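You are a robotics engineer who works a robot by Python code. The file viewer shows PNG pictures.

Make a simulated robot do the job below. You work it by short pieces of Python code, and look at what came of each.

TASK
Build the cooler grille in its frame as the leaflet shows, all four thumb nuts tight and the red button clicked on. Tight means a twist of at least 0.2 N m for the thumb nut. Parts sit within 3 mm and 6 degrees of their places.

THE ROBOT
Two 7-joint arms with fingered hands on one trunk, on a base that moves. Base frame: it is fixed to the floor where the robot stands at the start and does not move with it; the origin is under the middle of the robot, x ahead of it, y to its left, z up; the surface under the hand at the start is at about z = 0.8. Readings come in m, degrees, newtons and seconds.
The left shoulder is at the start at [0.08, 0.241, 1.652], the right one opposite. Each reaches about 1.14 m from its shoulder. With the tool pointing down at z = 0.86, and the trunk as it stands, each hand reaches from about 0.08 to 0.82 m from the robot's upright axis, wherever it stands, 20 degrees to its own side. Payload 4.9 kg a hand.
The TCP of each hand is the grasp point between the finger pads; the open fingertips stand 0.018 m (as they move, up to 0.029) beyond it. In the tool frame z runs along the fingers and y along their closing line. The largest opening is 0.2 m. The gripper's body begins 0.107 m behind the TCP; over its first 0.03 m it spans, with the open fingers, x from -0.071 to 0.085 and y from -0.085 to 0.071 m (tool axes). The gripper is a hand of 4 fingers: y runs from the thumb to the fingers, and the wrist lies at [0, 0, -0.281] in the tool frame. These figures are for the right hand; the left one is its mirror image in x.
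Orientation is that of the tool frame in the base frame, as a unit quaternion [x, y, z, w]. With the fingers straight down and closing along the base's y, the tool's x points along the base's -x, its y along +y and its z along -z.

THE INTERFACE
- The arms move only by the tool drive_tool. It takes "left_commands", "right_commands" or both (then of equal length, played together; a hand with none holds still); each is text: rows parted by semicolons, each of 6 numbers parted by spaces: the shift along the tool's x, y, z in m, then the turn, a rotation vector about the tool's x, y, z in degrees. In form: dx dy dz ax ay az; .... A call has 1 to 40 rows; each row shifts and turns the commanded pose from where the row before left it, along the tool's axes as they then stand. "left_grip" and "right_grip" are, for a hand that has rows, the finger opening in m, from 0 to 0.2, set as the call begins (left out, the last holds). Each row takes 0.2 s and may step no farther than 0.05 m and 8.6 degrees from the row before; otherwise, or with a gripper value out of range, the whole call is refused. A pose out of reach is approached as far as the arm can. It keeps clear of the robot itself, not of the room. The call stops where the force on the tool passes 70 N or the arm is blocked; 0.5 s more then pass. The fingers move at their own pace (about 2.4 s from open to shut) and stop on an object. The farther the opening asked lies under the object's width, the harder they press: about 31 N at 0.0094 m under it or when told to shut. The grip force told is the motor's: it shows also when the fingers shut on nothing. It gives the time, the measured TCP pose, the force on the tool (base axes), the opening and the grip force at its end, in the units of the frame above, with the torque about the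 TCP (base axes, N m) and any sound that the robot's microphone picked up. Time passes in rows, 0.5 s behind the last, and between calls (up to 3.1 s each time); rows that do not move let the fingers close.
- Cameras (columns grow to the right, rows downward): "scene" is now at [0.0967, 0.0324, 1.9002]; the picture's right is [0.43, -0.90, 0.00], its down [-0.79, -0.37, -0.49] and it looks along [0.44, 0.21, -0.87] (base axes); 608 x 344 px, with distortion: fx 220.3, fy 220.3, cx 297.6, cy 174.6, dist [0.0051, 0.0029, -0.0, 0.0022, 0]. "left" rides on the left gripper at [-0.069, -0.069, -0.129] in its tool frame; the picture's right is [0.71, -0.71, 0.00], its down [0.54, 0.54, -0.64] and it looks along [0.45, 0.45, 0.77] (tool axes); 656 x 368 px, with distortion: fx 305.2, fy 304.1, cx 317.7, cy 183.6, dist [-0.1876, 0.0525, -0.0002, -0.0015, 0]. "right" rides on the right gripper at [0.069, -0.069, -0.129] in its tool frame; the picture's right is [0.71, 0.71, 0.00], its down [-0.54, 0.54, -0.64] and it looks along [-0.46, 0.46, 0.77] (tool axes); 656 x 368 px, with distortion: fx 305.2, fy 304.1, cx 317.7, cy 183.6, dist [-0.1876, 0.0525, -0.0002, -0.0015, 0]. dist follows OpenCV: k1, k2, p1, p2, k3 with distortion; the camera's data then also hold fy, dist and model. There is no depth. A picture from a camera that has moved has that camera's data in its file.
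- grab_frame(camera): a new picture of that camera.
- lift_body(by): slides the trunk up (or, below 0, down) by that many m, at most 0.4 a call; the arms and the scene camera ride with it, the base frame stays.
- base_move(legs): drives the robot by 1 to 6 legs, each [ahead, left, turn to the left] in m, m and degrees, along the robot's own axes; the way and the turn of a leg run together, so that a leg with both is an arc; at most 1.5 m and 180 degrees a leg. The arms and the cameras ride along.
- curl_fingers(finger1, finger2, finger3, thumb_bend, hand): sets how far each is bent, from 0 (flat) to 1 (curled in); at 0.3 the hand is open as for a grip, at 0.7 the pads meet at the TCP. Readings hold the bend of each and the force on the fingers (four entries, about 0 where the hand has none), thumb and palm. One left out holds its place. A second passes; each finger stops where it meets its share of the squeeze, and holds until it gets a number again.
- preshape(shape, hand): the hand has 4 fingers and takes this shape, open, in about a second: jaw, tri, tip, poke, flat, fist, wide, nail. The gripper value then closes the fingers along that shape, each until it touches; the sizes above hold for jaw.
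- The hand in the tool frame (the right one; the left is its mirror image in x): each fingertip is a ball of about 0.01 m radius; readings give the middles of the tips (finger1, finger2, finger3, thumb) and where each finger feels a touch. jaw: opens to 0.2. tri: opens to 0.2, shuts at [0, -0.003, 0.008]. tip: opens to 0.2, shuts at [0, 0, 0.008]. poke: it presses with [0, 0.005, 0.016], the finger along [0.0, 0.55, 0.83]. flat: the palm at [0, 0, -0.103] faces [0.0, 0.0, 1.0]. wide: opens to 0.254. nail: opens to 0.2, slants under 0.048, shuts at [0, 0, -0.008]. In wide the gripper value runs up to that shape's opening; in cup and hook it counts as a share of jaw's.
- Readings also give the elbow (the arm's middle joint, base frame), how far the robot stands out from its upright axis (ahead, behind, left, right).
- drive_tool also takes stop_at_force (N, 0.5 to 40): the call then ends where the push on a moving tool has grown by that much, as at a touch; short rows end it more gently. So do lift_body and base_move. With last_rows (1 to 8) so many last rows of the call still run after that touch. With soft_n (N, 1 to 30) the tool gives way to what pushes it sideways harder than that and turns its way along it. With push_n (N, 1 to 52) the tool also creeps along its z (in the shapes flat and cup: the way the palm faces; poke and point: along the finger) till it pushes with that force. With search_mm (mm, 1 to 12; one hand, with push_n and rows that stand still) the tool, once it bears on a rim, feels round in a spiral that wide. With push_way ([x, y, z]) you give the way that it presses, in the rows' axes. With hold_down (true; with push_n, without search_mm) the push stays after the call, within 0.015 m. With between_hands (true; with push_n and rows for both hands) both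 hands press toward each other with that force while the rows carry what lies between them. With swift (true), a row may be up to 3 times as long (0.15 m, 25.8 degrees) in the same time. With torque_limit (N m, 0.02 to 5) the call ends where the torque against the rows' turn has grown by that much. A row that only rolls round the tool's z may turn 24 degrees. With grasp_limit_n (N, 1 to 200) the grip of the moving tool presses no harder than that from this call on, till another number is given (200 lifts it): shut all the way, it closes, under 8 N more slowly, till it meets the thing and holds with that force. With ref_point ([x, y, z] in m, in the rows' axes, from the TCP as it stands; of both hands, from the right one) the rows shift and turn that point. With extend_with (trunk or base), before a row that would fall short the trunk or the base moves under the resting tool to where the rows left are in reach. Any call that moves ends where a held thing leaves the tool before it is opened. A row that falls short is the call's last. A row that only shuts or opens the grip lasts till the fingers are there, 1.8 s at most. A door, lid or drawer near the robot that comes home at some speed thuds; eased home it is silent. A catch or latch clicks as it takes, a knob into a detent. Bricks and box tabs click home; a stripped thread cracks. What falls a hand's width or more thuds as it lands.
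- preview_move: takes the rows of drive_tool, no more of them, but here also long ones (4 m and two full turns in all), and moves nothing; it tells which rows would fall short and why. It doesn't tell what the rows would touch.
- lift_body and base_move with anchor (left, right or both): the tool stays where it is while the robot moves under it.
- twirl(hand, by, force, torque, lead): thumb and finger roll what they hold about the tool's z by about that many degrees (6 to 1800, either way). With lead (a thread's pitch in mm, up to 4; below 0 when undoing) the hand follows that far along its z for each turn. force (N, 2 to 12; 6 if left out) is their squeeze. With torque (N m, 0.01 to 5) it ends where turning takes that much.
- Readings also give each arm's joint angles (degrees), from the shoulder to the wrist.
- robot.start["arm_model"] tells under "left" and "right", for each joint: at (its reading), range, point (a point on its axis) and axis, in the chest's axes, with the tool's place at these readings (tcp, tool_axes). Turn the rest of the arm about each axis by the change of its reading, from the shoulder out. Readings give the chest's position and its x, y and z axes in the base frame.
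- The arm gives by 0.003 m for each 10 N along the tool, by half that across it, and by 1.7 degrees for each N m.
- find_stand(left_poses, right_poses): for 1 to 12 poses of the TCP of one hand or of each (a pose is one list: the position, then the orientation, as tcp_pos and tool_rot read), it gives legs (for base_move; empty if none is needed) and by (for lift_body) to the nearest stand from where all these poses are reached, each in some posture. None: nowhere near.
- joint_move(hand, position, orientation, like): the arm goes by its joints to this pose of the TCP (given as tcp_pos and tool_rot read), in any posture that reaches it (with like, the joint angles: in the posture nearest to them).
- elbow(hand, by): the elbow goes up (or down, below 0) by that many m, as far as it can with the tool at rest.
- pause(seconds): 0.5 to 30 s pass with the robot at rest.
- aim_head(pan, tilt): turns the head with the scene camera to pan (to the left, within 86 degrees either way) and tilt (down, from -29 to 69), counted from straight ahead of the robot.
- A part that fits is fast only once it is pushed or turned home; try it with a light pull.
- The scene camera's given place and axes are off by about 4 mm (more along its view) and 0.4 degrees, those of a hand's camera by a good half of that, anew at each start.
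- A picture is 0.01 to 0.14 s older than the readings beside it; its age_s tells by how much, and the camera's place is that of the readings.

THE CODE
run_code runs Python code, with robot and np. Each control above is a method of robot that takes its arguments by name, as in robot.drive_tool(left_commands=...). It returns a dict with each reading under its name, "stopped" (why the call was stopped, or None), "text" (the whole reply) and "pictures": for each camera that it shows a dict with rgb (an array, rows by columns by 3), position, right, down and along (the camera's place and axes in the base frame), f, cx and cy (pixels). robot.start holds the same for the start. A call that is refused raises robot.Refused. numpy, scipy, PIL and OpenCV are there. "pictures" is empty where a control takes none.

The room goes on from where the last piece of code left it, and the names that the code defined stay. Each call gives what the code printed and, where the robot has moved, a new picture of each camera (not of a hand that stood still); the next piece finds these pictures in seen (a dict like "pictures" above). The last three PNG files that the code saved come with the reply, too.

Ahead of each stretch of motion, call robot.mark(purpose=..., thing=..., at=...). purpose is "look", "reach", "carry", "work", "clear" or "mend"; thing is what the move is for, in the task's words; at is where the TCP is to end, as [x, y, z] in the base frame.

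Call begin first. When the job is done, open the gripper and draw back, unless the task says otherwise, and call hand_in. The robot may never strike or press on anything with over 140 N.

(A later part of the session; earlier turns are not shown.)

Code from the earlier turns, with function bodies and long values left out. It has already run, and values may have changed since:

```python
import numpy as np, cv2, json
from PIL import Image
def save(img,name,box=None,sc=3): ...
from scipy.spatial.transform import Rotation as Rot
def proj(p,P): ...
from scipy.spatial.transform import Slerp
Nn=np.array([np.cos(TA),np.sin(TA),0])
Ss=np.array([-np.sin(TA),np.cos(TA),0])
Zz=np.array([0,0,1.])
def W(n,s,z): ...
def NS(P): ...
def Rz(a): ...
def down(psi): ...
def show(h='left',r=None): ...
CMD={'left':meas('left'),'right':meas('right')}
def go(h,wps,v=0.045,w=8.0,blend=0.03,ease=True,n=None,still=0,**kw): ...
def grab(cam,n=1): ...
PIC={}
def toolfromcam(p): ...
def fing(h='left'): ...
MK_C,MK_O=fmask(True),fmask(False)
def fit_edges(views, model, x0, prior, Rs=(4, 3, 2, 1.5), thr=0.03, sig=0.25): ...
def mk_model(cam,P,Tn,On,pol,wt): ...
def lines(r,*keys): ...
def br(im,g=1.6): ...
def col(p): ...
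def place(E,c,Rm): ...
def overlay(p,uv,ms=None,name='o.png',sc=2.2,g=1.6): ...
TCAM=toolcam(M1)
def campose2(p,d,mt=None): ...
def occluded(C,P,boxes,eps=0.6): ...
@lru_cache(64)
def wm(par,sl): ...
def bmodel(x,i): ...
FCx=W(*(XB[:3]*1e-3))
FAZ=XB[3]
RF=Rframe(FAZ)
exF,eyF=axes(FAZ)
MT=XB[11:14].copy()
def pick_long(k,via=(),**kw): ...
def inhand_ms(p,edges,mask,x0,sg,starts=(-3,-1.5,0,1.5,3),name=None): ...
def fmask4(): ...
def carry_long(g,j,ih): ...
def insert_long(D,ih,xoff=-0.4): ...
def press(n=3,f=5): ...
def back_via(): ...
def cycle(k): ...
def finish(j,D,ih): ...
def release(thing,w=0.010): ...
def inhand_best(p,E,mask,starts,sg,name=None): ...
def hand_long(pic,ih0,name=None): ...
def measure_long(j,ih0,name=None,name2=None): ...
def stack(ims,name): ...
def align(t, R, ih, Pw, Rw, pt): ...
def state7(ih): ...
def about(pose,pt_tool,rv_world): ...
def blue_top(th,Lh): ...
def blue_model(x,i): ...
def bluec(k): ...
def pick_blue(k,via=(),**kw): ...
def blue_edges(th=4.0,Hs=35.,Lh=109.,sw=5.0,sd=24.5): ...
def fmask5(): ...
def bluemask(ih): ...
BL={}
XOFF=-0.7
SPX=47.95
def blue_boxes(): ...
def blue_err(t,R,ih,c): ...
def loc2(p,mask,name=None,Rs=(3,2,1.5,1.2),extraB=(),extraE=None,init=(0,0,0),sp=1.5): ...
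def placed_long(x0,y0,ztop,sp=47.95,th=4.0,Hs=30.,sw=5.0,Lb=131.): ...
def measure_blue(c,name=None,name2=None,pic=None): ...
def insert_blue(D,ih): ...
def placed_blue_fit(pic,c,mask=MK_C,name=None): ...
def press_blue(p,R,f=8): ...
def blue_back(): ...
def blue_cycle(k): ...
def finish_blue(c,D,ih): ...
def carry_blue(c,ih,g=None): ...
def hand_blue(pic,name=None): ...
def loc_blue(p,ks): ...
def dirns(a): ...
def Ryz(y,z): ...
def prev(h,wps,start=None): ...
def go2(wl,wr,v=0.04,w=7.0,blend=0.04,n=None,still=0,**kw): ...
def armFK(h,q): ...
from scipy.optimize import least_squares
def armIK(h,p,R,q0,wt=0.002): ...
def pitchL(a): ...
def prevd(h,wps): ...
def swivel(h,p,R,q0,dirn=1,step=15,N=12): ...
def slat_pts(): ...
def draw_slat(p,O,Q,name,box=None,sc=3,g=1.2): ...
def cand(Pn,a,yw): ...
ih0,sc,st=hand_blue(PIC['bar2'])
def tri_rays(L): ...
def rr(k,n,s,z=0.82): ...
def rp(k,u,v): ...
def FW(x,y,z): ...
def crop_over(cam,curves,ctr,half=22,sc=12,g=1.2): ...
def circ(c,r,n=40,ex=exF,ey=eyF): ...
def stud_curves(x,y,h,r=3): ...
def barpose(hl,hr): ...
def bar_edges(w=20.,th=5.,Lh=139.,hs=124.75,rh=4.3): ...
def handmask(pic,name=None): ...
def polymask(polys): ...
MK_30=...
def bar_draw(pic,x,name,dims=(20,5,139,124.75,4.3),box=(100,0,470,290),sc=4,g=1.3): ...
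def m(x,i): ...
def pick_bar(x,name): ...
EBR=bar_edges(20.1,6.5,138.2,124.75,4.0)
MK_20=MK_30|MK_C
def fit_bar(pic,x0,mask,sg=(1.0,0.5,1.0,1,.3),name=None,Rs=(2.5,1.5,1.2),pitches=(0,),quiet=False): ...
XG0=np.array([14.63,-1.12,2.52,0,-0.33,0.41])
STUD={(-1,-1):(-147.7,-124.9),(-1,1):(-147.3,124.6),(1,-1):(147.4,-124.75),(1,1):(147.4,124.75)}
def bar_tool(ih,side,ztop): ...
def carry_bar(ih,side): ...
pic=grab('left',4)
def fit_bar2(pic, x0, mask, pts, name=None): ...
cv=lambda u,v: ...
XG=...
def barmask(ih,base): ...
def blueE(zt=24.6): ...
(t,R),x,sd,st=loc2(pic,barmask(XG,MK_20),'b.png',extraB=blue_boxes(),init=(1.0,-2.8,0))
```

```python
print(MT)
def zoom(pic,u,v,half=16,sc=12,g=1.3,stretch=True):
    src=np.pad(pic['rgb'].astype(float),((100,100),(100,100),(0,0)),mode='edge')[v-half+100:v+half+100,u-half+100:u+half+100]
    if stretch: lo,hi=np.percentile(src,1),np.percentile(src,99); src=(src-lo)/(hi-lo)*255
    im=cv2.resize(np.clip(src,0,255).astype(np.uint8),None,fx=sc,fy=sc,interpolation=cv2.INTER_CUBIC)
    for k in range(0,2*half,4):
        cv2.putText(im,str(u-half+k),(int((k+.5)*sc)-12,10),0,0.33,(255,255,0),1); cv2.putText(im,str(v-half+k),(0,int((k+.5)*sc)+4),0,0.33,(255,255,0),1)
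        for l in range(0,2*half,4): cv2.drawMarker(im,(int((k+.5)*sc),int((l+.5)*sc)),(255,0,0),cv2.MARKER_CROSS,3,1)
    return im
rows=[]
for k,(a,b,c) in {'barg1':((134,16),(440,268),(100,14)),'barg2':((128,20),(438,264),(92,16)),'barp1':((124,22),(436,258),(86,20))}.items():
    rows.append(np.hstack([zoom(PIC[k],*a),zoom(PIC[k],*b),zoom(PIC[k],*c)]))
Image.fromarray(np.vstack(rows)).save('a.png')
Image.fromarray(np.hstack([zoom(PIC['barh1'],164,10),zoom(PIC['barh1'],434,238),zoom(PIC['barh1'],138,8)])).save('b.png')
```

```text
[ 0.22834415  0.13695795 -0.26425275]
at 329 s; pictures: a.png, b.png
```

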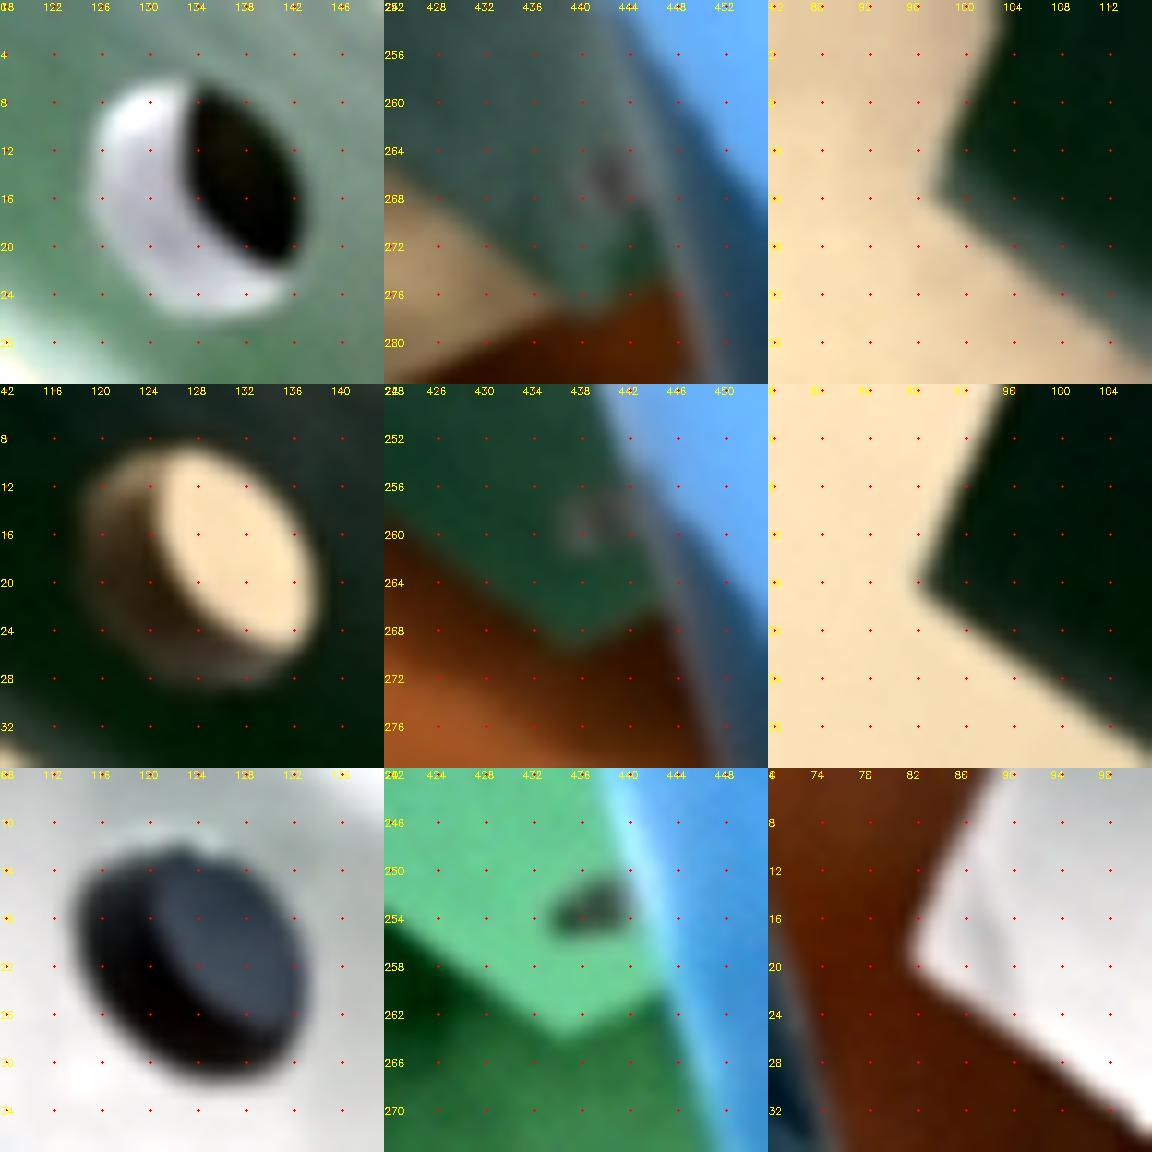

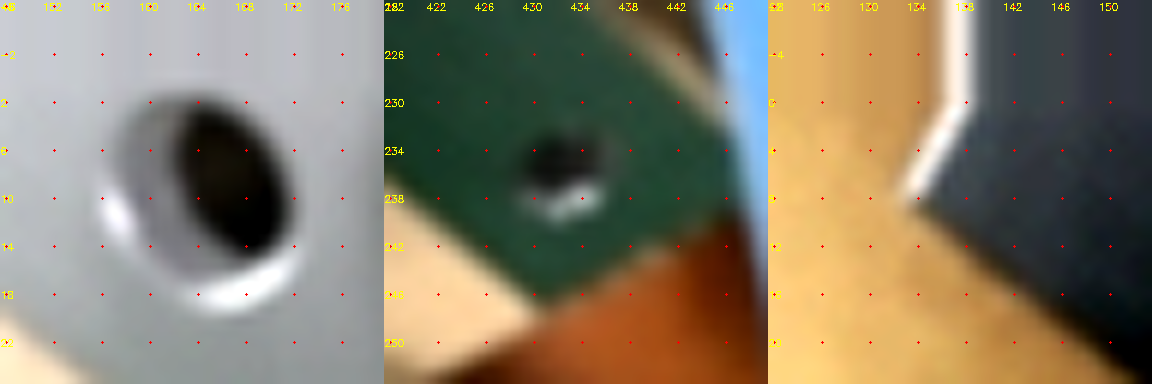

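```python
PT_={'barh1':[(164.3,10.3),(432.4,236.2),(430.6,248.0),(132.3,10.3)],'barg1':[(133.9,16.1),(442.6,267.2),(440.3,278.3),(96.6,16.0)],'barg2':[(128.0,18.7),(440.3,259.6),(437.0,270.4),(87.6,20.4)],'barp1':[(123.6,21.9),(437.0,253.4),(434.6,264.3),(81.0,19.9)]}
def bpts(Lh,hs=124.75): return np.array([(-hs,0,0),(hs,0,0),(Lh,10,0),(-Lh,10,0)],float)
def bproj(f,Pm): return proj(TCAM,(f[:3]+Rot.from_rotvec(f[3:6],degrees=True).apply(Pm))*1e-3)
def levelpitch(p):
    t_,R_=toolfromcam(campose2(p,np.zeros(6))); return np.degrees(-R_[2,0]),np.degrees(R_[2,1])
for k in ('barh1','barg1'):
    lp,lr=levelpitch(PIC[k])
    s=least_squares(lambda x:(bproj(np.r_[x[:3],lr,lp,x[3]],bpts(x[4]))-PT_[k]).ravel(),[15,0,5,0,138.5]); print(k,round(lp,2),round(lr,2),s.x.round(2),s.fun.round(1))
lp,lr=levelpitch(PIC['barg1'])
def poses(x):
    f0=np.r_[x[:3],lr,lp+x[5],x[3]]; out=[f0]; piv=np.array([-2,0,5.2])
    for k in range(2):
        a=x[6+4*k:10+4*k]; Q=Rot.from_rotvec([0,a[0],a[1]],degrees=True); out.append(np.r_[piv+Q.apply(f0[:3]-piv)+[0,a[2],a[3]],(Q*Rot.from_rotvec(f0[3:],degrees=True)).as_rotvec(degrees=True)])
    return out
def res(x):
    r=[(bproj(f,bpts(x[4]))-PT_[k]).ravel()/0.4 for f,k in zip(poses(x),('barg1','barg2','barp1'))]
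    return np.r_[np.concatenate(r),x[5]/0.2,x[[7,11]]/0.25,x[[8,12]]/0.3,x[[9,13]]/0.5]
s=least_squares(res,np.r_[15,0,5,0,138.5,0,-3,0,0,0,-5,0,0,0]); print(s.x.round(2),(s.fun[:24]*0.4).round(1)); [print(f.round(2)) for f in poses(s.x)]
XG=poses(s.x)[2]
def bar_err(t,R,ih,side):
    H=t+(ih[:3]+Rot.from_rotvec(ih[3:6],degrees=True).apply([(-124.75,0,6),(124.75,0,6)]))@R.T*1e-3
    return (H-FCx)@RF*1e3-np.array([STUD[side,-1]+(20,),STUD[side,1]+(20,)])
print(bar_err(t,R,XG,1).round(2)); print(RF.round(3))
ims=[]; cam=campose2(pic,x[:6])
Cs=[(np.array([FW(158.5,y,0) for y in np.linspace(-138,138,30)]),(255,255,0)),(np.array([FW(148.2,y,0) for y in np.linspace(-138,138,30)]),(255,0,255)),(np.array([FW(158.5,y,-26) for y in np.linspace(-138,138,30)]),(0,255,255))]+stud_curves(147.4,-124.75,20)
Image.fromarray(np.hstack([crop_over(cam,Cs,FW(150,-112,0),45,8,1.8),crop_over(cam,Cs,FW(150,-40,0),45,8,1.8)])).save('a.png')
```

```text
barh1 -0.42 -0.29 [ 15.72   1.22  35.09  -0.23 138.08] [-0.6  0.8  0.2  0.  -0.1 -0.   0.6 -0.8]
barg1 0.06 -0.34 [ 14.09  -0.36   3.     0.23 137.78] [-0.7  0.9  0.6 -0.1 -0.4  0.1  0.6 -0.9]
[ 14.59  -0.66   2.44   0.44 137.81  -0.33  -3.07   0.03   0.06  -0.06  -5.62   0.42  -0.26  -0.29] [-0.4  0.9  0.6  0.  -0.5  0.2  0.4 -1.1 -0.8  1.8  0.1 -0.1  0.1 -0.1  0.7 -1.8 -0.6  0.   0.5  0.3 -0.6 -0.3  0.7  0.1]
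[14.59 -0.66  2.44 -0.34 -0.27  0.44]
[14.72 -0.59  3.27 -0.35 -3.34  0.46]
[14.79 -0.8   3.79 -0.36 -5.89  0.84]
[[-1.34  1.   12.16]
 [-3.14  0.76  1.16]]
[[-0.247  0.969  0.   ]
 [ 0.969  0.247  0.   ]
 [ 0.     0.     1.   ]]
at 329 s; pictures: a.png
```

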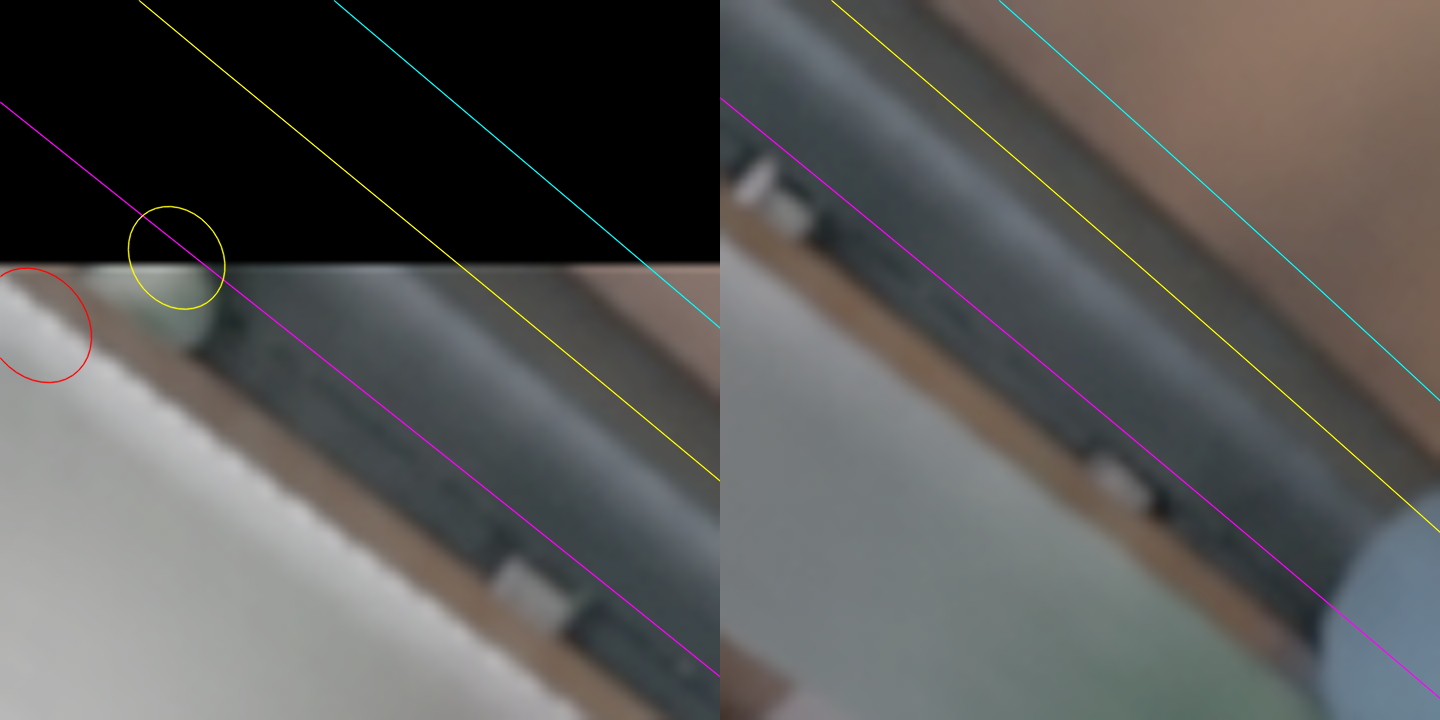

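```python
def grille(bx,zb=24.6,tb=4.0,zl=17.5,tl=4.0,bars=()):
    E=[]
    for j in range(-3,4):
        for xx in np.r_[[c*48+o for c in (-2,-1,0,1) for o in (10,19,29,38)],-106,-115,-124,106,115,124]:
            for sg in (-1,1): E.append((xx,j*32+sg*tl/2,zl,1,0,0,0,sg,0,0,0.6))
    for x0 in bx:
        for y in np.arange(-104,105,8.):
            if min(abs(y-np.arange(-3,4)*32))>3 or True:
                for sg in (-1,1): E.append((x0+sg*tb/2,y,zb,0,1,0,sg,0,0,0,0.6))
    for sx in (-1,1):
        for y in np.linspace(-135,135,36):
            if sx not in bars:
                E.append((sx*158.5,y,0,0,1,0,sx,0,0,0,0.7))
            else:
                E.append((sx*157.5,y,6,0,1,0,sx,0,0,0,0.4)); E.append((sx*137.5,y,6,0,1,0,-sx,0,0,0,0.4))
            E.append((sx*158.5,y,-26.0,0,1,0,sx,0,0,0,0.5))
        if sx not in bars:
            for j in range(-3,4):
                for xx in (138,141,144):
                    for sg in (-1,1): E.append((sx*xx,j*32+sg*2,0,1,0,0,0,sg,0,-1,0.7))
    for sy in (-1,1):
        for xx in np.linspace(-132,132,24):
            E.append((xx,sy*116.5,0,1,0,0,0,sy,0,0,0.6)); E.append((xx,sy*138.4,0,1,0,0,0,sy,0,0,0.6))
    return np.array(E,float)
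def grille_boxes(bars=()):
    Wo,Do,Wi,Di=158.2,138.1,135.3,116.8
    B=[((-Wo,-Do,-25.7),(Wo,-Di,-0.3)),((-Wo,Di,-25.7),(Wo,Do,-0.3)),((-Wo,-Do,-25.7),(-Wi,Do,-0.3)),((Wi,-Do,-25.7),(Wo,Do,-0.3))]
    B+=[((-131,j*32-1.8,-12),(131,j*32+1.8,17.2)) for j in range(-3,4)]+[((x-1.7,-109,-9),(x+1.7,109,23.5)) for x in BL.values()]
    B+=[((sx*147.5-9.7,-138,0),(sx*147.5+9.7,138,5.7)) for sx in bars]
    return B
BX=[c*SPX+XOFF for c in range(-2,3)]
views=[(PIC['b5'],MK_C,[1.9,-1.7,-0.26,-0.13,0.15,0]),(PIC['barp1'],barmask(XG,MK_20),[0.3,-1.6,0.3,-0.07,0.1,0.1]),(PIC['b5h'],bluemask(ih0),[1.0,-2.5,0.6,-0.16,0.09,0])]
keep=[]
for k,(p,mk,x0) in enumerate(views):
    E=grille(BX); v=~occluded((p['position']-FCx)@RF*1e3,E[:,:3],grille_boxes())
    if k==2: v&=~((np.abs(E[:,0]-BX[0])<3)&(E[:,2]>20))
    keep.append(v)
x0=np.r_[np.concatenate([v[2] for v in views]),BX,24.6,4.0,4.0]
def m(x,i): return mk_model(campose2(views[i][0],x[6*i:6*i+6]),*place(grille(x[18:23],x[23],x[24],17.5,x[25])[keep[i]],FCx,RF))
sg=np.r_[np.tile([1.5,1.5,.7,.1,.1,.1],3),np.full(5,.5),1,.3,.3]
x,sd,st,ms=fit_edges([(col(p),mk) for p,mk,_ in views],m,x0,lambda x:(x-x0)/sg,Rs=(2.5,2,1.5,1.2),thr=0.012,sig=0.4)
print(x[:18].reshape(3,6).round(2),x[18:].round(2),st); XGR=x
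overlay(views[0][0],m(x,0)[0],ms[0],'a.png'); overlay(views[1][0],m(x,1)[0],ms[1],'b.png')
cam=campose2(PIC['barp1'],x[6:12]); Image.fromarray(np.hstack([crop_over(cam,Cs,FW(150,-112,0),45,8,1.8),crop_over(cam,Cs,FW(150,-40,0),45,8,1.8)])).save('c.png')
```

```text
[[ 1.94 -2.24 -0.59 -0.02  0.07 -0.06]
 [-0.32 -1.73  0.44 -0.05  0.04  0.16]
 [ 1.19 -3.18 -0.02 -0.06  0.12 -0.12]] [-96.12 -48.8   -0.75  47.72  96.14  25.81   4.24   4.55] [(277, 0.2), (271, 0.22), (252, 0.14)]
at 329 s; pictures: a.png, b.png, c.png
```

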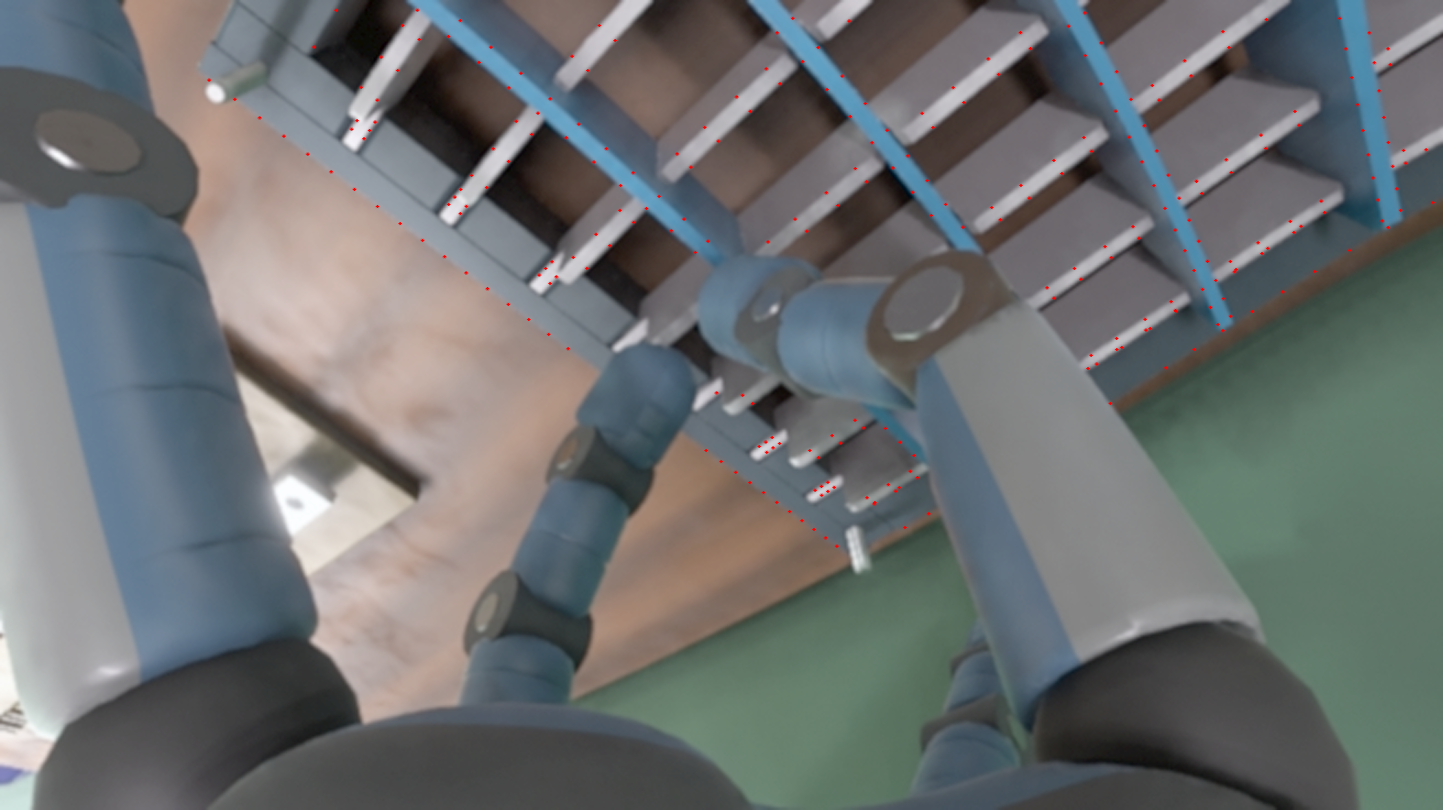

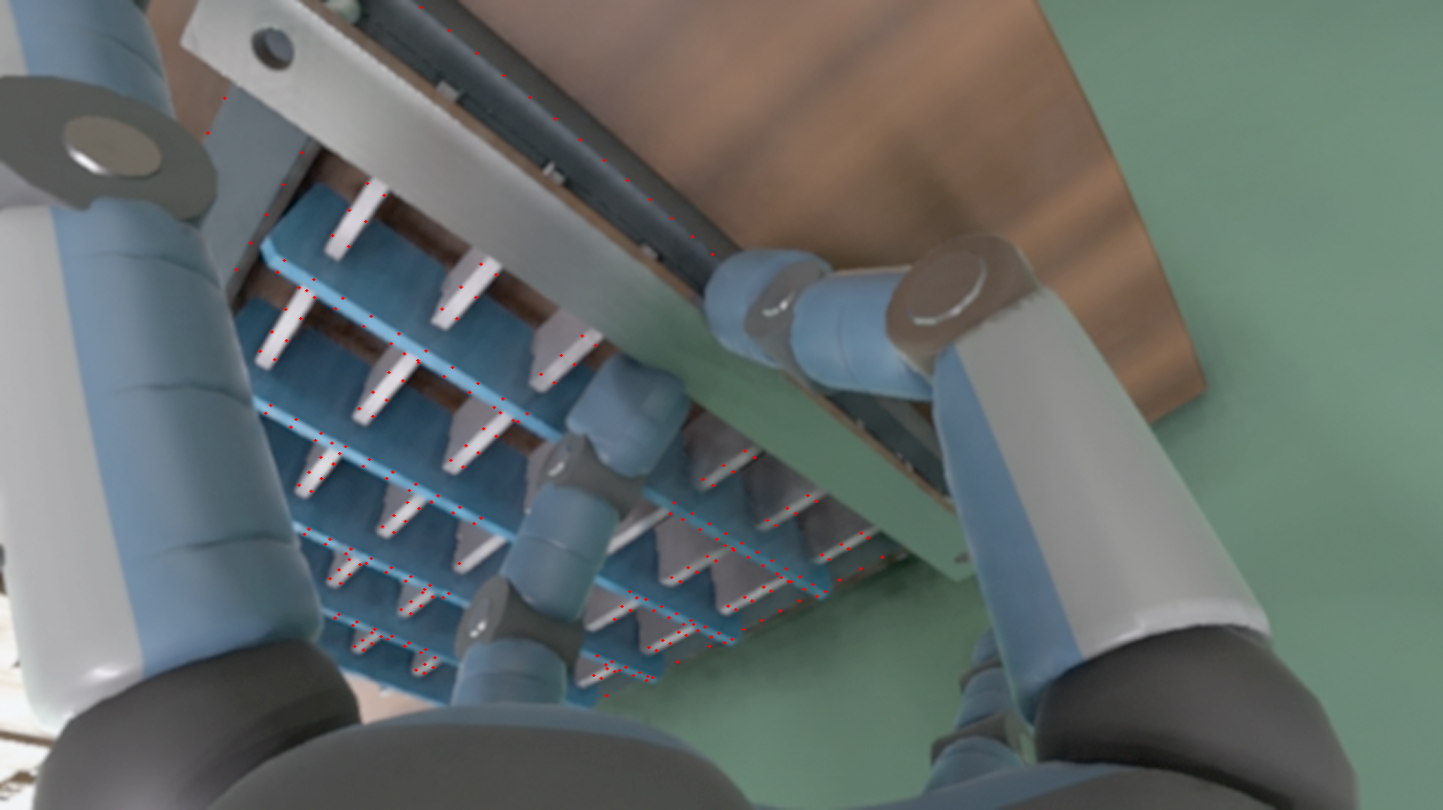

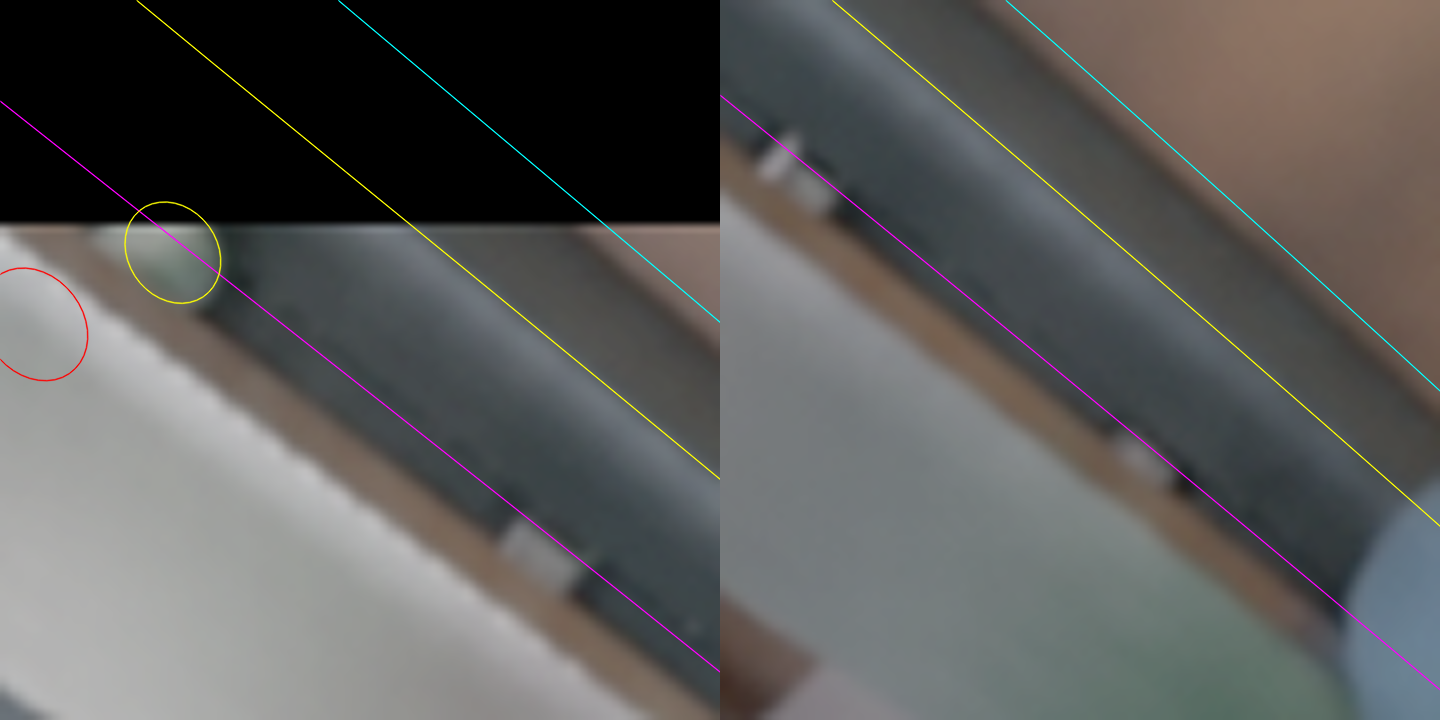

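```python
BX=list(XGR[18:23]); ZB=25.8
def loc3(p,mask,init=(1.0,-2.3,0),bars=(),name=None,Rs=(3,2,1.5,1.2),extra=()):
    E=grille(BX,ZB,4.24,17.5,4.4,bars); E=E[~occluded((p['position']-FCx)@RF*1e3,E[:,:3],grille_boxes(bars)+list(extra))]
    def m(x,i): return mk_model(campose2(p,x),*place(E,FCx,RF))
    best=None; g=col(p)
    for dx in ((0,0),(1.5,0),(-1.5,0),(0,1.5),(0,-1.5)):
        x0=np.r_[np.array(init)+np.r_[dx,0],0,0,0]
        x,sd,st,ms=fit_edges([(g,mask)],m,x0,lambda x:(x-x0)/np.array([2,2,.8,.1,.1,.12]),Rs=Rs,thr=0.012,sig=0.4)
        q,n,ok,wt=ms[0]; res=np.abs(((m(x,0)[0]-q)*n).sum(1)); sc=(np.exp(-(res/0.5)**2)*wt)[ok].sum()
        if best is None or sc>best[0]: best=(sc,x,sd,st,ms)
    sc,x,sd,st,ms=best
    if name: overlay(p,m(x,0)[0],ms[0],name)
    cam=campose2(p,x); print('frame',x.round(2),sd[:3].round(2),st,round(sc,1)); return toolfromcam(cam),cam
(t,R),cam=loc3(PIC['barp1'],barmask(XG,MK_20))
def res(x):
    r=[(bproj(f,bpts(138.5,x[4]))-PT_[k]).ravel()/0.4 for f,k in zip(poses(x),('barg1','barg2','barp1'))]
    return np.r_[np.concatenate(r),x[5]/0.2,x[[7,11]]/0.25,x[[8,12]]/0.3,x[[9,13]]/0.5]
s=least_squares(res,np.r_[15,0,5,0,124.5,0,-3,0,0,0,-5,0,0,0]); print(s.x.round(2)); [print(f.round(2)) for f in poses(s.x)]
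XG=poses(s.x)[2]; print(bar_err(t,R,XG,1).round(2)); print(bar_err(t,R,np.array([15.16,-0.86,4.03,0,-6.09,1.01]),1).round(2))
print((NS(t-CMD['left'][0])*1e3).round(1))
```

```text
frame [-0.34 -1.76  0.44 -0.02  0.02  0.16] [0.09 0.09 0.14] [(271, 0.24)] 117.0
[ 15.    -0.29   3.09   0.43 125.34  -0.32  -3.05   0.02   0.07  -0.05  -5.58   0.39  -0.23  -0.25]
[15.   -0.29  3.09 -0.34 -0.27  0.43]
[15.09 -0.21  3.95 -0.35 -3.31  0.44]
[15.13 -0.4   4.51 -0.36 -5.84  0.81]
[[ 0.45  0.87 11.33]
 [-0.93  0.65  0.94]]
[[ 1.35  0.87 12.36]
 [-0.84  0.6   0.88]]
[ 1.6 -1.3  0.2]
at 329 s; pictures: none, as the robot has not moved
```

```python
def lower_bar(D,ih,dz,gain=0.8):
    p,R=CMD['left']; m=D.mean(0)*1e-3; dyaw=-gain*np.degrees((D[1,0]-D[0,0])/249.5); Q=Rz(dyaw); b=R@ih[:3]*1e-3
    p=p+b-Q@b-exF*m[0]-eyF*m[1]; R=Q@R; print('turn',round(dyaw,2),'shift',(-m[:2]*1e3).round(2))
    r=go('left',[(p,R),(p-Zz*dz,R)],v=0.004,w=0.3,blend=0.001,ease=False,stop_at_force=3); show(); fing(); lines(r)
D=0.5*(bar_err(t,R,XG,1)+bar_err(t,R,np.array([15.16,-0.86,4.03,0,-6.09,1.01]),1))
lower_bar(D,XG,0.018)
pic=grab('left',4); PIC['barp2']=pic; save(br(pic['rgb'],1.2),'a.png',(60,0,480,300),3.3)
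Image.fromarray(np.hstack([zoom(pic,126,20,20,12),zoom(pic,436,260,20,12)])).save('b.png')
```

```text
turn 0.33 shift [-0.01 -0.75]
left t 330.9 stop None p [0.6974 0.9974 0.8441] ns [0.8967 0.8228 0.8441] yaw -165.4 z [ 0.057  0.011 -0.998] F [0.1, 0.5, -1.6] T [-0.01, 0.03, -0.04] w 0.1311 g 21.5 j [34.7, 25.7, 66.9, 71.7, -20.9, -81.0, -139.3] elb [0.609 0.523 1.212]
w 0.1311 g 21.5 bend [0.0, 0.68, 0.0, 0.66] ff [0.1, 21.0, 0.0, 0.0, 20.9, 0.0] tips [[-0.1437, -0.0002, -0.0113], [-0.0008, 0.0171, 0.0072], [0.1491, -0.0005, -0.016], [0.0002, -0.0168, 0.0062]] {'left_touch': [None, [-0.0003, 0.0108, 0.0074], None, [-0.0003, -0.0099, 0.007]]}
[]
at 331 s; pictures: scene, left, a.png, b.png
```

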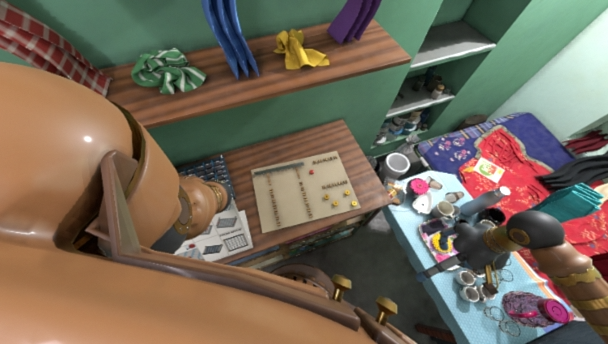

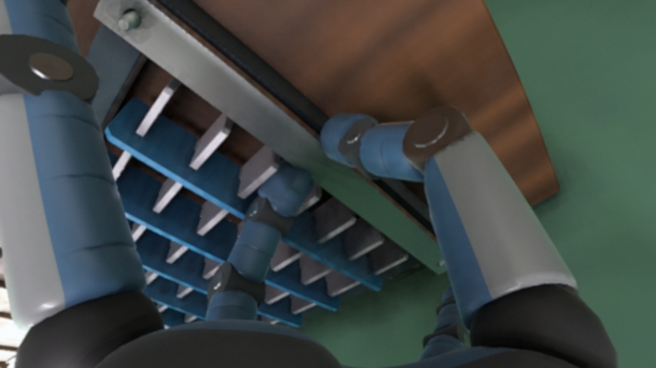

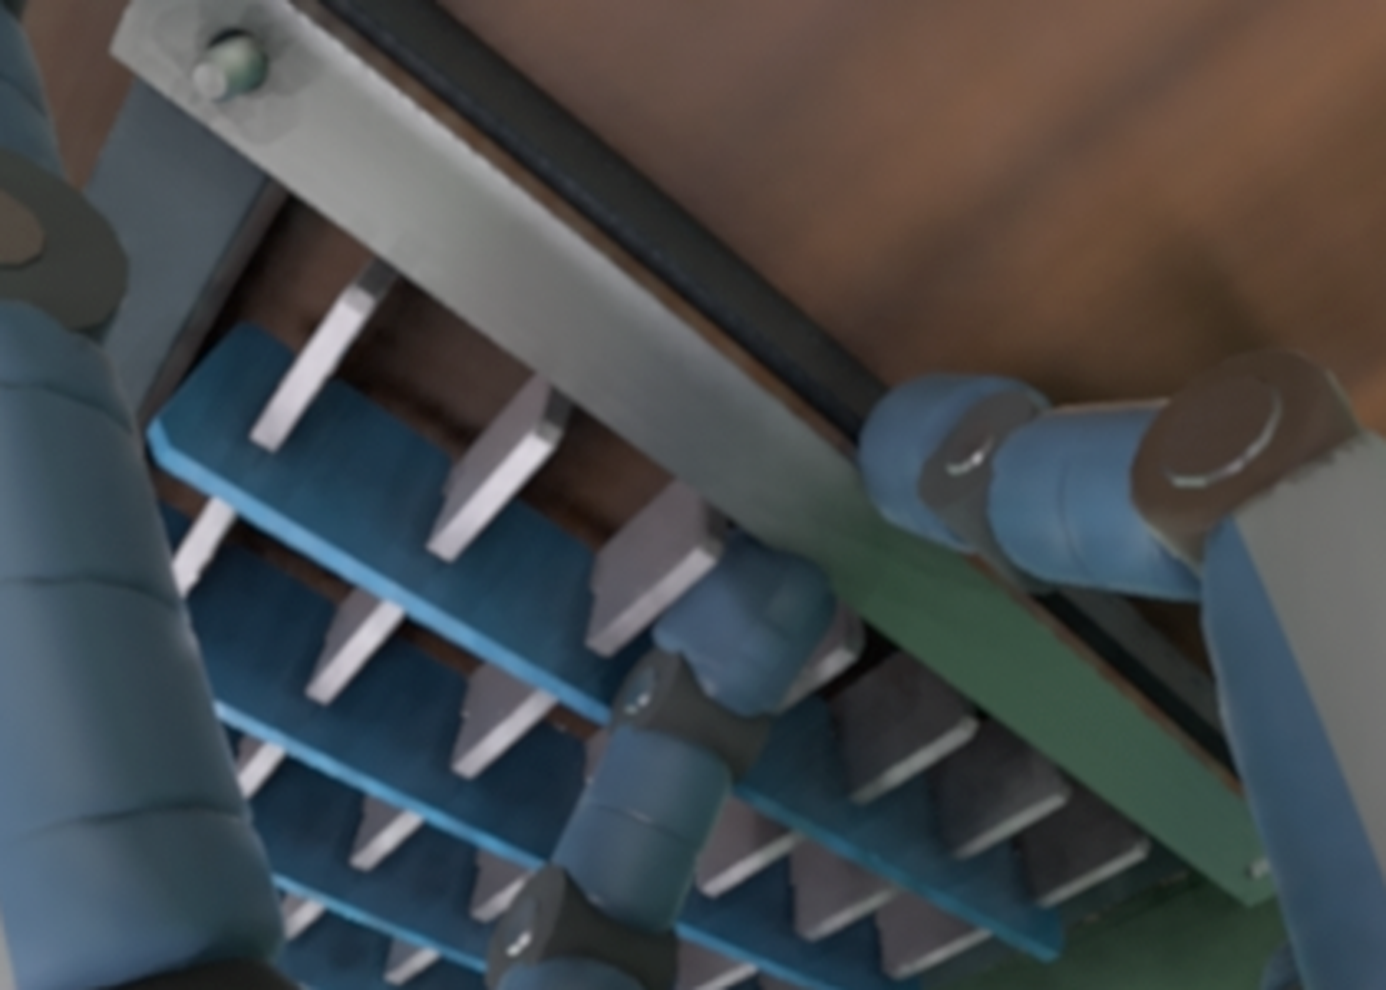

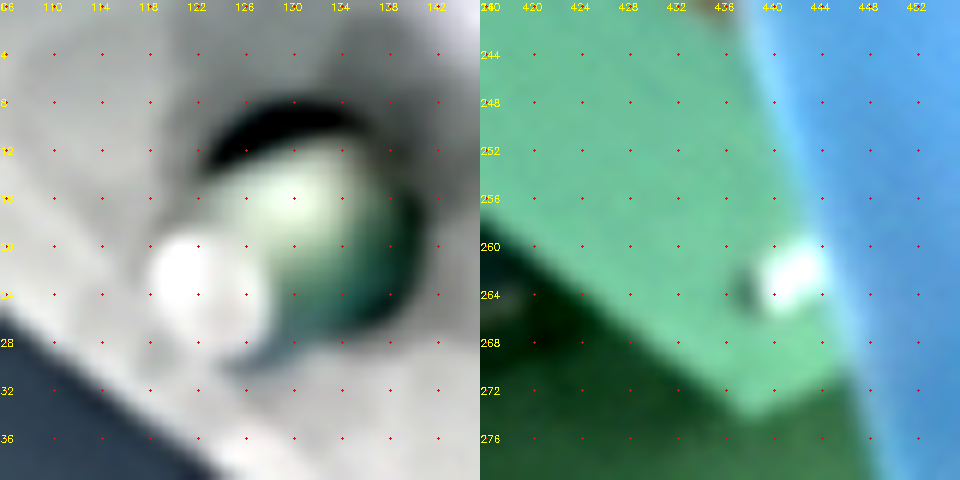

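```python
p,R=CMD['left']
r=go('left',[(p-Zz*0.0055,R)],v=0.003,ease=False,stop_at_force=3); show(); fing()
p,R=CMD['left']; robot.mark(purpose='clear',thing='clamp bar 1',at=list(p+Zz*0.03))
r=go('left',[(p+Zz*0.001,R)],n=2,still=1,left_grip=0.027); fing()
r=go('left',[(p+Zz*0.03,R)],v=0.015); show(); fing()
pic=grab('left',4); PIC['barp3']=pic; save(br(pic['rgb'],1.2),'a.png',(60,0,480,300),3.3)
(t,R),cam=loc3(pic,MK_30,bars=(1,),init=(0,-1.8,0))
def rect(x0,x1,y0,y1,z): return np.array([FW(*a,z) for a in np.vstack([np.linspace(a,b,20) for a,b in (((x0,y0),(x1,y0)),((x1,y0),(x1,y1)),((x1,y1),(x0,y1)),((x0,y1),(x0,y0)))])])
Cs=[(rect(137.4,157.4,-138.4,138.4,6),(255,255,0))]+[(circ(FW(147.4,sy*124.75,z),0.003),(255,0,0)) for sy in (-1,1) for z in (6,20)]
Image.fromarray(np.hstack([crop_over(cam,Cs,FW(147,-120,10),35,10,1.3),crop_over(cam,Cs,FW(147,120,10),35,10,1.3)])).save('b.png')
```

```text
left t 331.6 stop None p [0.6951 0.9967 0.838 ] ns [0.8943 0.8226 0.838 ] yaw -165.4 z [ 0.057  0.011 -0.998] F [0.7, 0.3, -0.6] T [-0.02, -0.02, 0.01] w 0.1311 g 21.8 j [35.2, 25.7, 66.7, 70.7, -21.0, -80.2, -139.3] elb [0.609 0.52  1.216]
w 0.1311 g 21.8 bend [0.0, 0.68, 0.0, 0.66] ff [0.1, 22.5, 0.1, 0.1, 21.3, 0.0] tips [[-0.1437, -0.0002, -0.0113], [-0.0008, 0.0171, 0.0072], [0.1491, -0.0005, -0.016], [0.0002, -0.0168, 0.0062]] {'left_touch': [None, [0.0003, 0.0111, 0.0068], None, [0.0005, -0.0107, 0.0078]]}
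w 0.0275 g 0.0 bend [0.0, 0.67, 0.0, 0.64] ff [0.0, 6.9, 0.1, 0.0, 0.0, 0.0] tips [[-0.14, -0.0004, -0.0078], [0.0007, 0.0187, 0.0071], [0.1501, 0.0002, -0.016], [-0.0005, -0.0209, 0.0071]] {'left_touch': [None, [0.0008, 0.0522, -0.0117], None, None]}
left t 334.8 stop None p [0.6967 0.9977 0.8667] ns [0.8961 0.8233 0.8667] yaw -165.4 z [ 0.057  0.011 -0.998] F [-0.1, 0.4, -0.2] T [-0.01, 0.0, -0.02] w 0.0266 g 0.1 j [33.6, 25.2, 66.4, 75.6, -20.3, -84.5, -139.1] elb [0.607 0.516 1.212]
w 0.0266 g 0.1 bend [0.0, 0.64, 0.0, 0.65] ff [0.0, 0.0, 0.0, 0.0, 0.1, 0.1] tips [[-0.1448, -0.0004, -0.013], [0.0001, 0.0244, 0.0078], [0.1454, 0.0007, -0.0141], [0.0, -0.023, 0.0083]] {}
frame [-0.03 -2.93  0.69  0.02  0.02  0.08] [0.09 0.11 0.14] [(338, 0.2)] 140.5
at 335 s; pictures: scene, left, a.png, b.png
```

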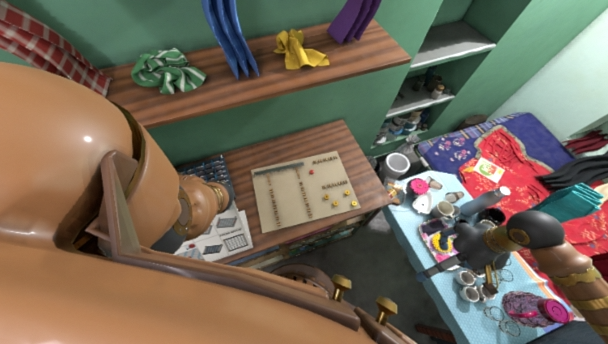

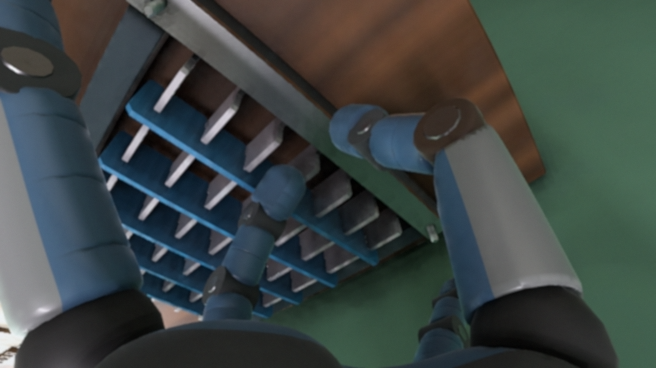

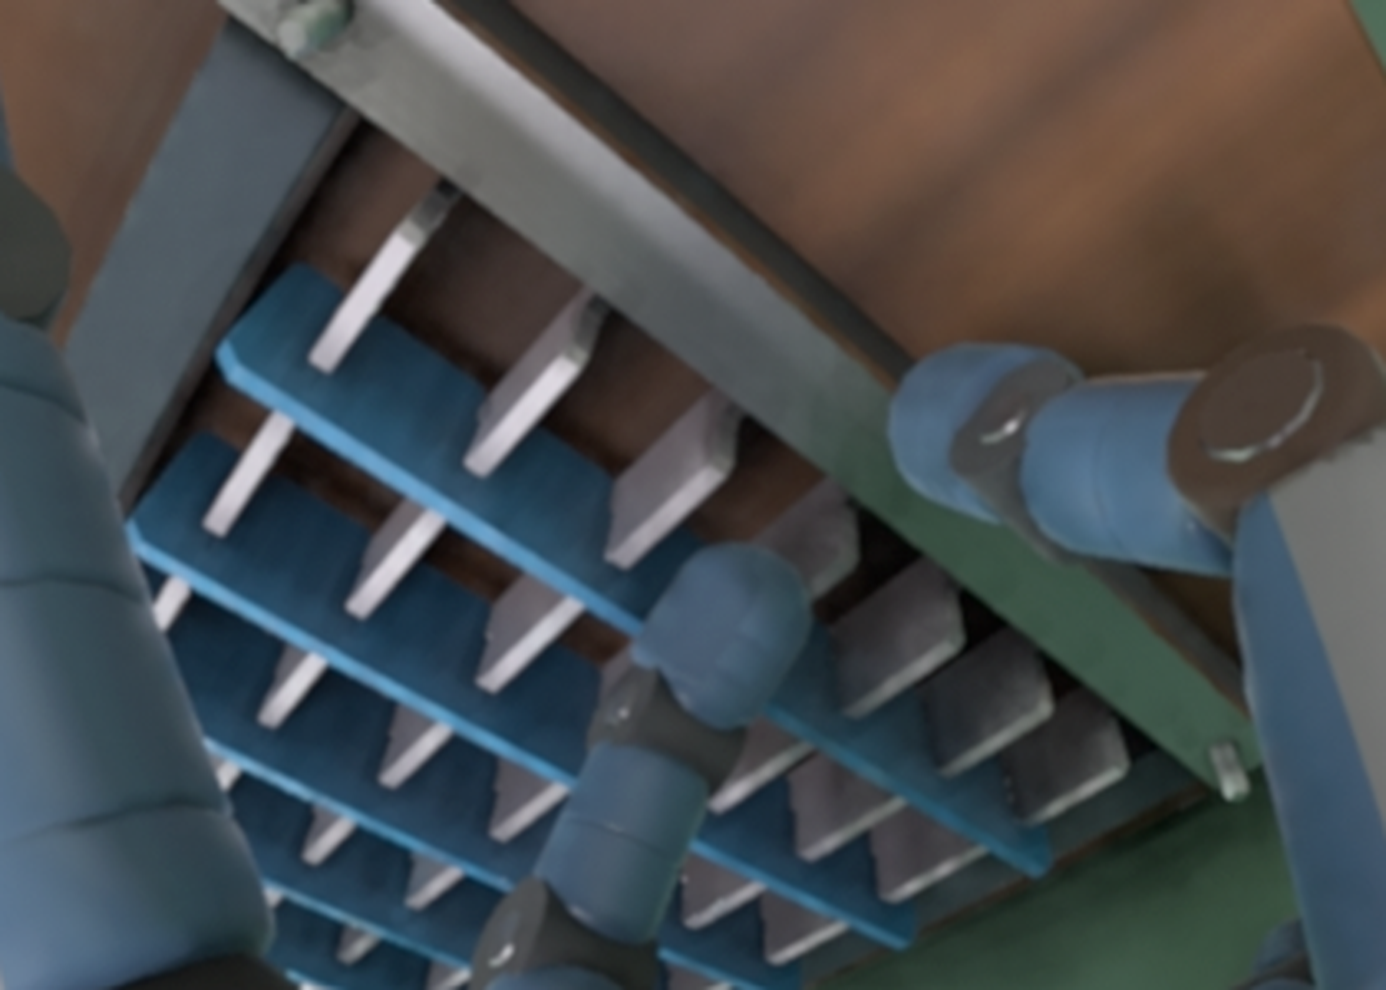

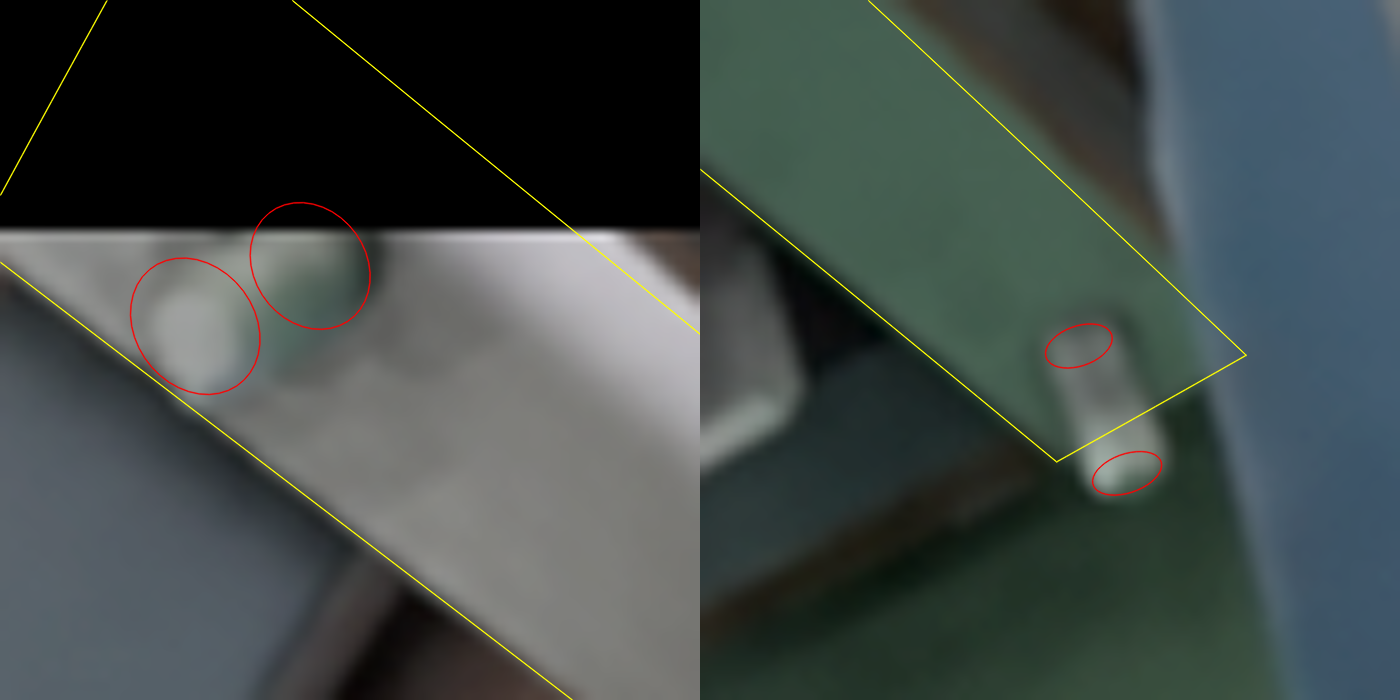

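```python
c,psi=barpose(W(0.8810,0.3755,0.82),W(0.8550,0.1270,0.82)); Rb=down(psi+0.3); g=c-Rb[:,0]*0.0135; g[2]=0.8285; print(psi,NS(g))
robot.mark(purpose='reach',thing='clamp bar 2',at=list(g))
p,R=CMD['left']
r=go('left',[(p+Zz*0.03-Ss*0.01,R),(W(0.89,0.55,0.905),down(-130)),(g+Zz*0.06+Ss*0.03,Rb),(g+Zz*0.031,Rb)],blend=0.03,left_grip=0.031); show(); fing()
pic=grab('left',4); PIC['barh2']=pic
tt,RR_=toolfromcam(pic); x0=np.r_[RR_.T@(c+Zz*0.0035-tt)*1e3,Rot.from_matrix(RR_.T@down(psi)).as_rotvec(degrees=True)]; print(x0.round(2),levelpitch(pic))
XB2=fit_bar(pic,x0,MK_30,sg=(2,2,1,.3,.5),name='a.png',Rs=(3.5,2.5,1.5,1.2))
```

```text
-83.47299730222922 [0.86666551 0.23781612 0.8285    ]
left t 339.0 stop None p [0.7947 0.4198 0.8587] ns [0.8667 0.2378 0.8587] yaw -83.4 z [ 0.001 -0.001 -1.   ] F [-0.6, 0.1, 0.5] T [-0.02, 0.0, -0.01] w 0.0305 g 0.1 j [-37.9, 43.4, 100.6, 78.9, -44.1, -74.6, -12.6] elb [0.473 0.225 1.278]
w 0.0305 g 0.1 bend [0.0, 0.64, 0.0, 0.64] ff [0.0, 0.1, 0.0, 0.1, 0.0, 0.0] tips [[-0.146, -0.0001, -0.0133], [-0.0001, 0.026, 0.0072], [0.1461, 0.0006, -0.0133], [-0.0002, -0.0249, 0.0083]] {}
[13.74 -0.33 36.06  0.25  0.17  0.15] (np.float64(0.03199390344005389), np.float64(0.01817230381137459))
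   0 [13.48 -0.55 34.79  0.   -0.75  0.53] 87.5 [(157, 0.19)]
bar [13.48 -0.55 34.79  0.   -0.75  0.53] [0.22 0.14 0.31 0.19 0.09] [(157, 0.19)] 87.5
at 339 s; pictures: scene, left, a.png
```

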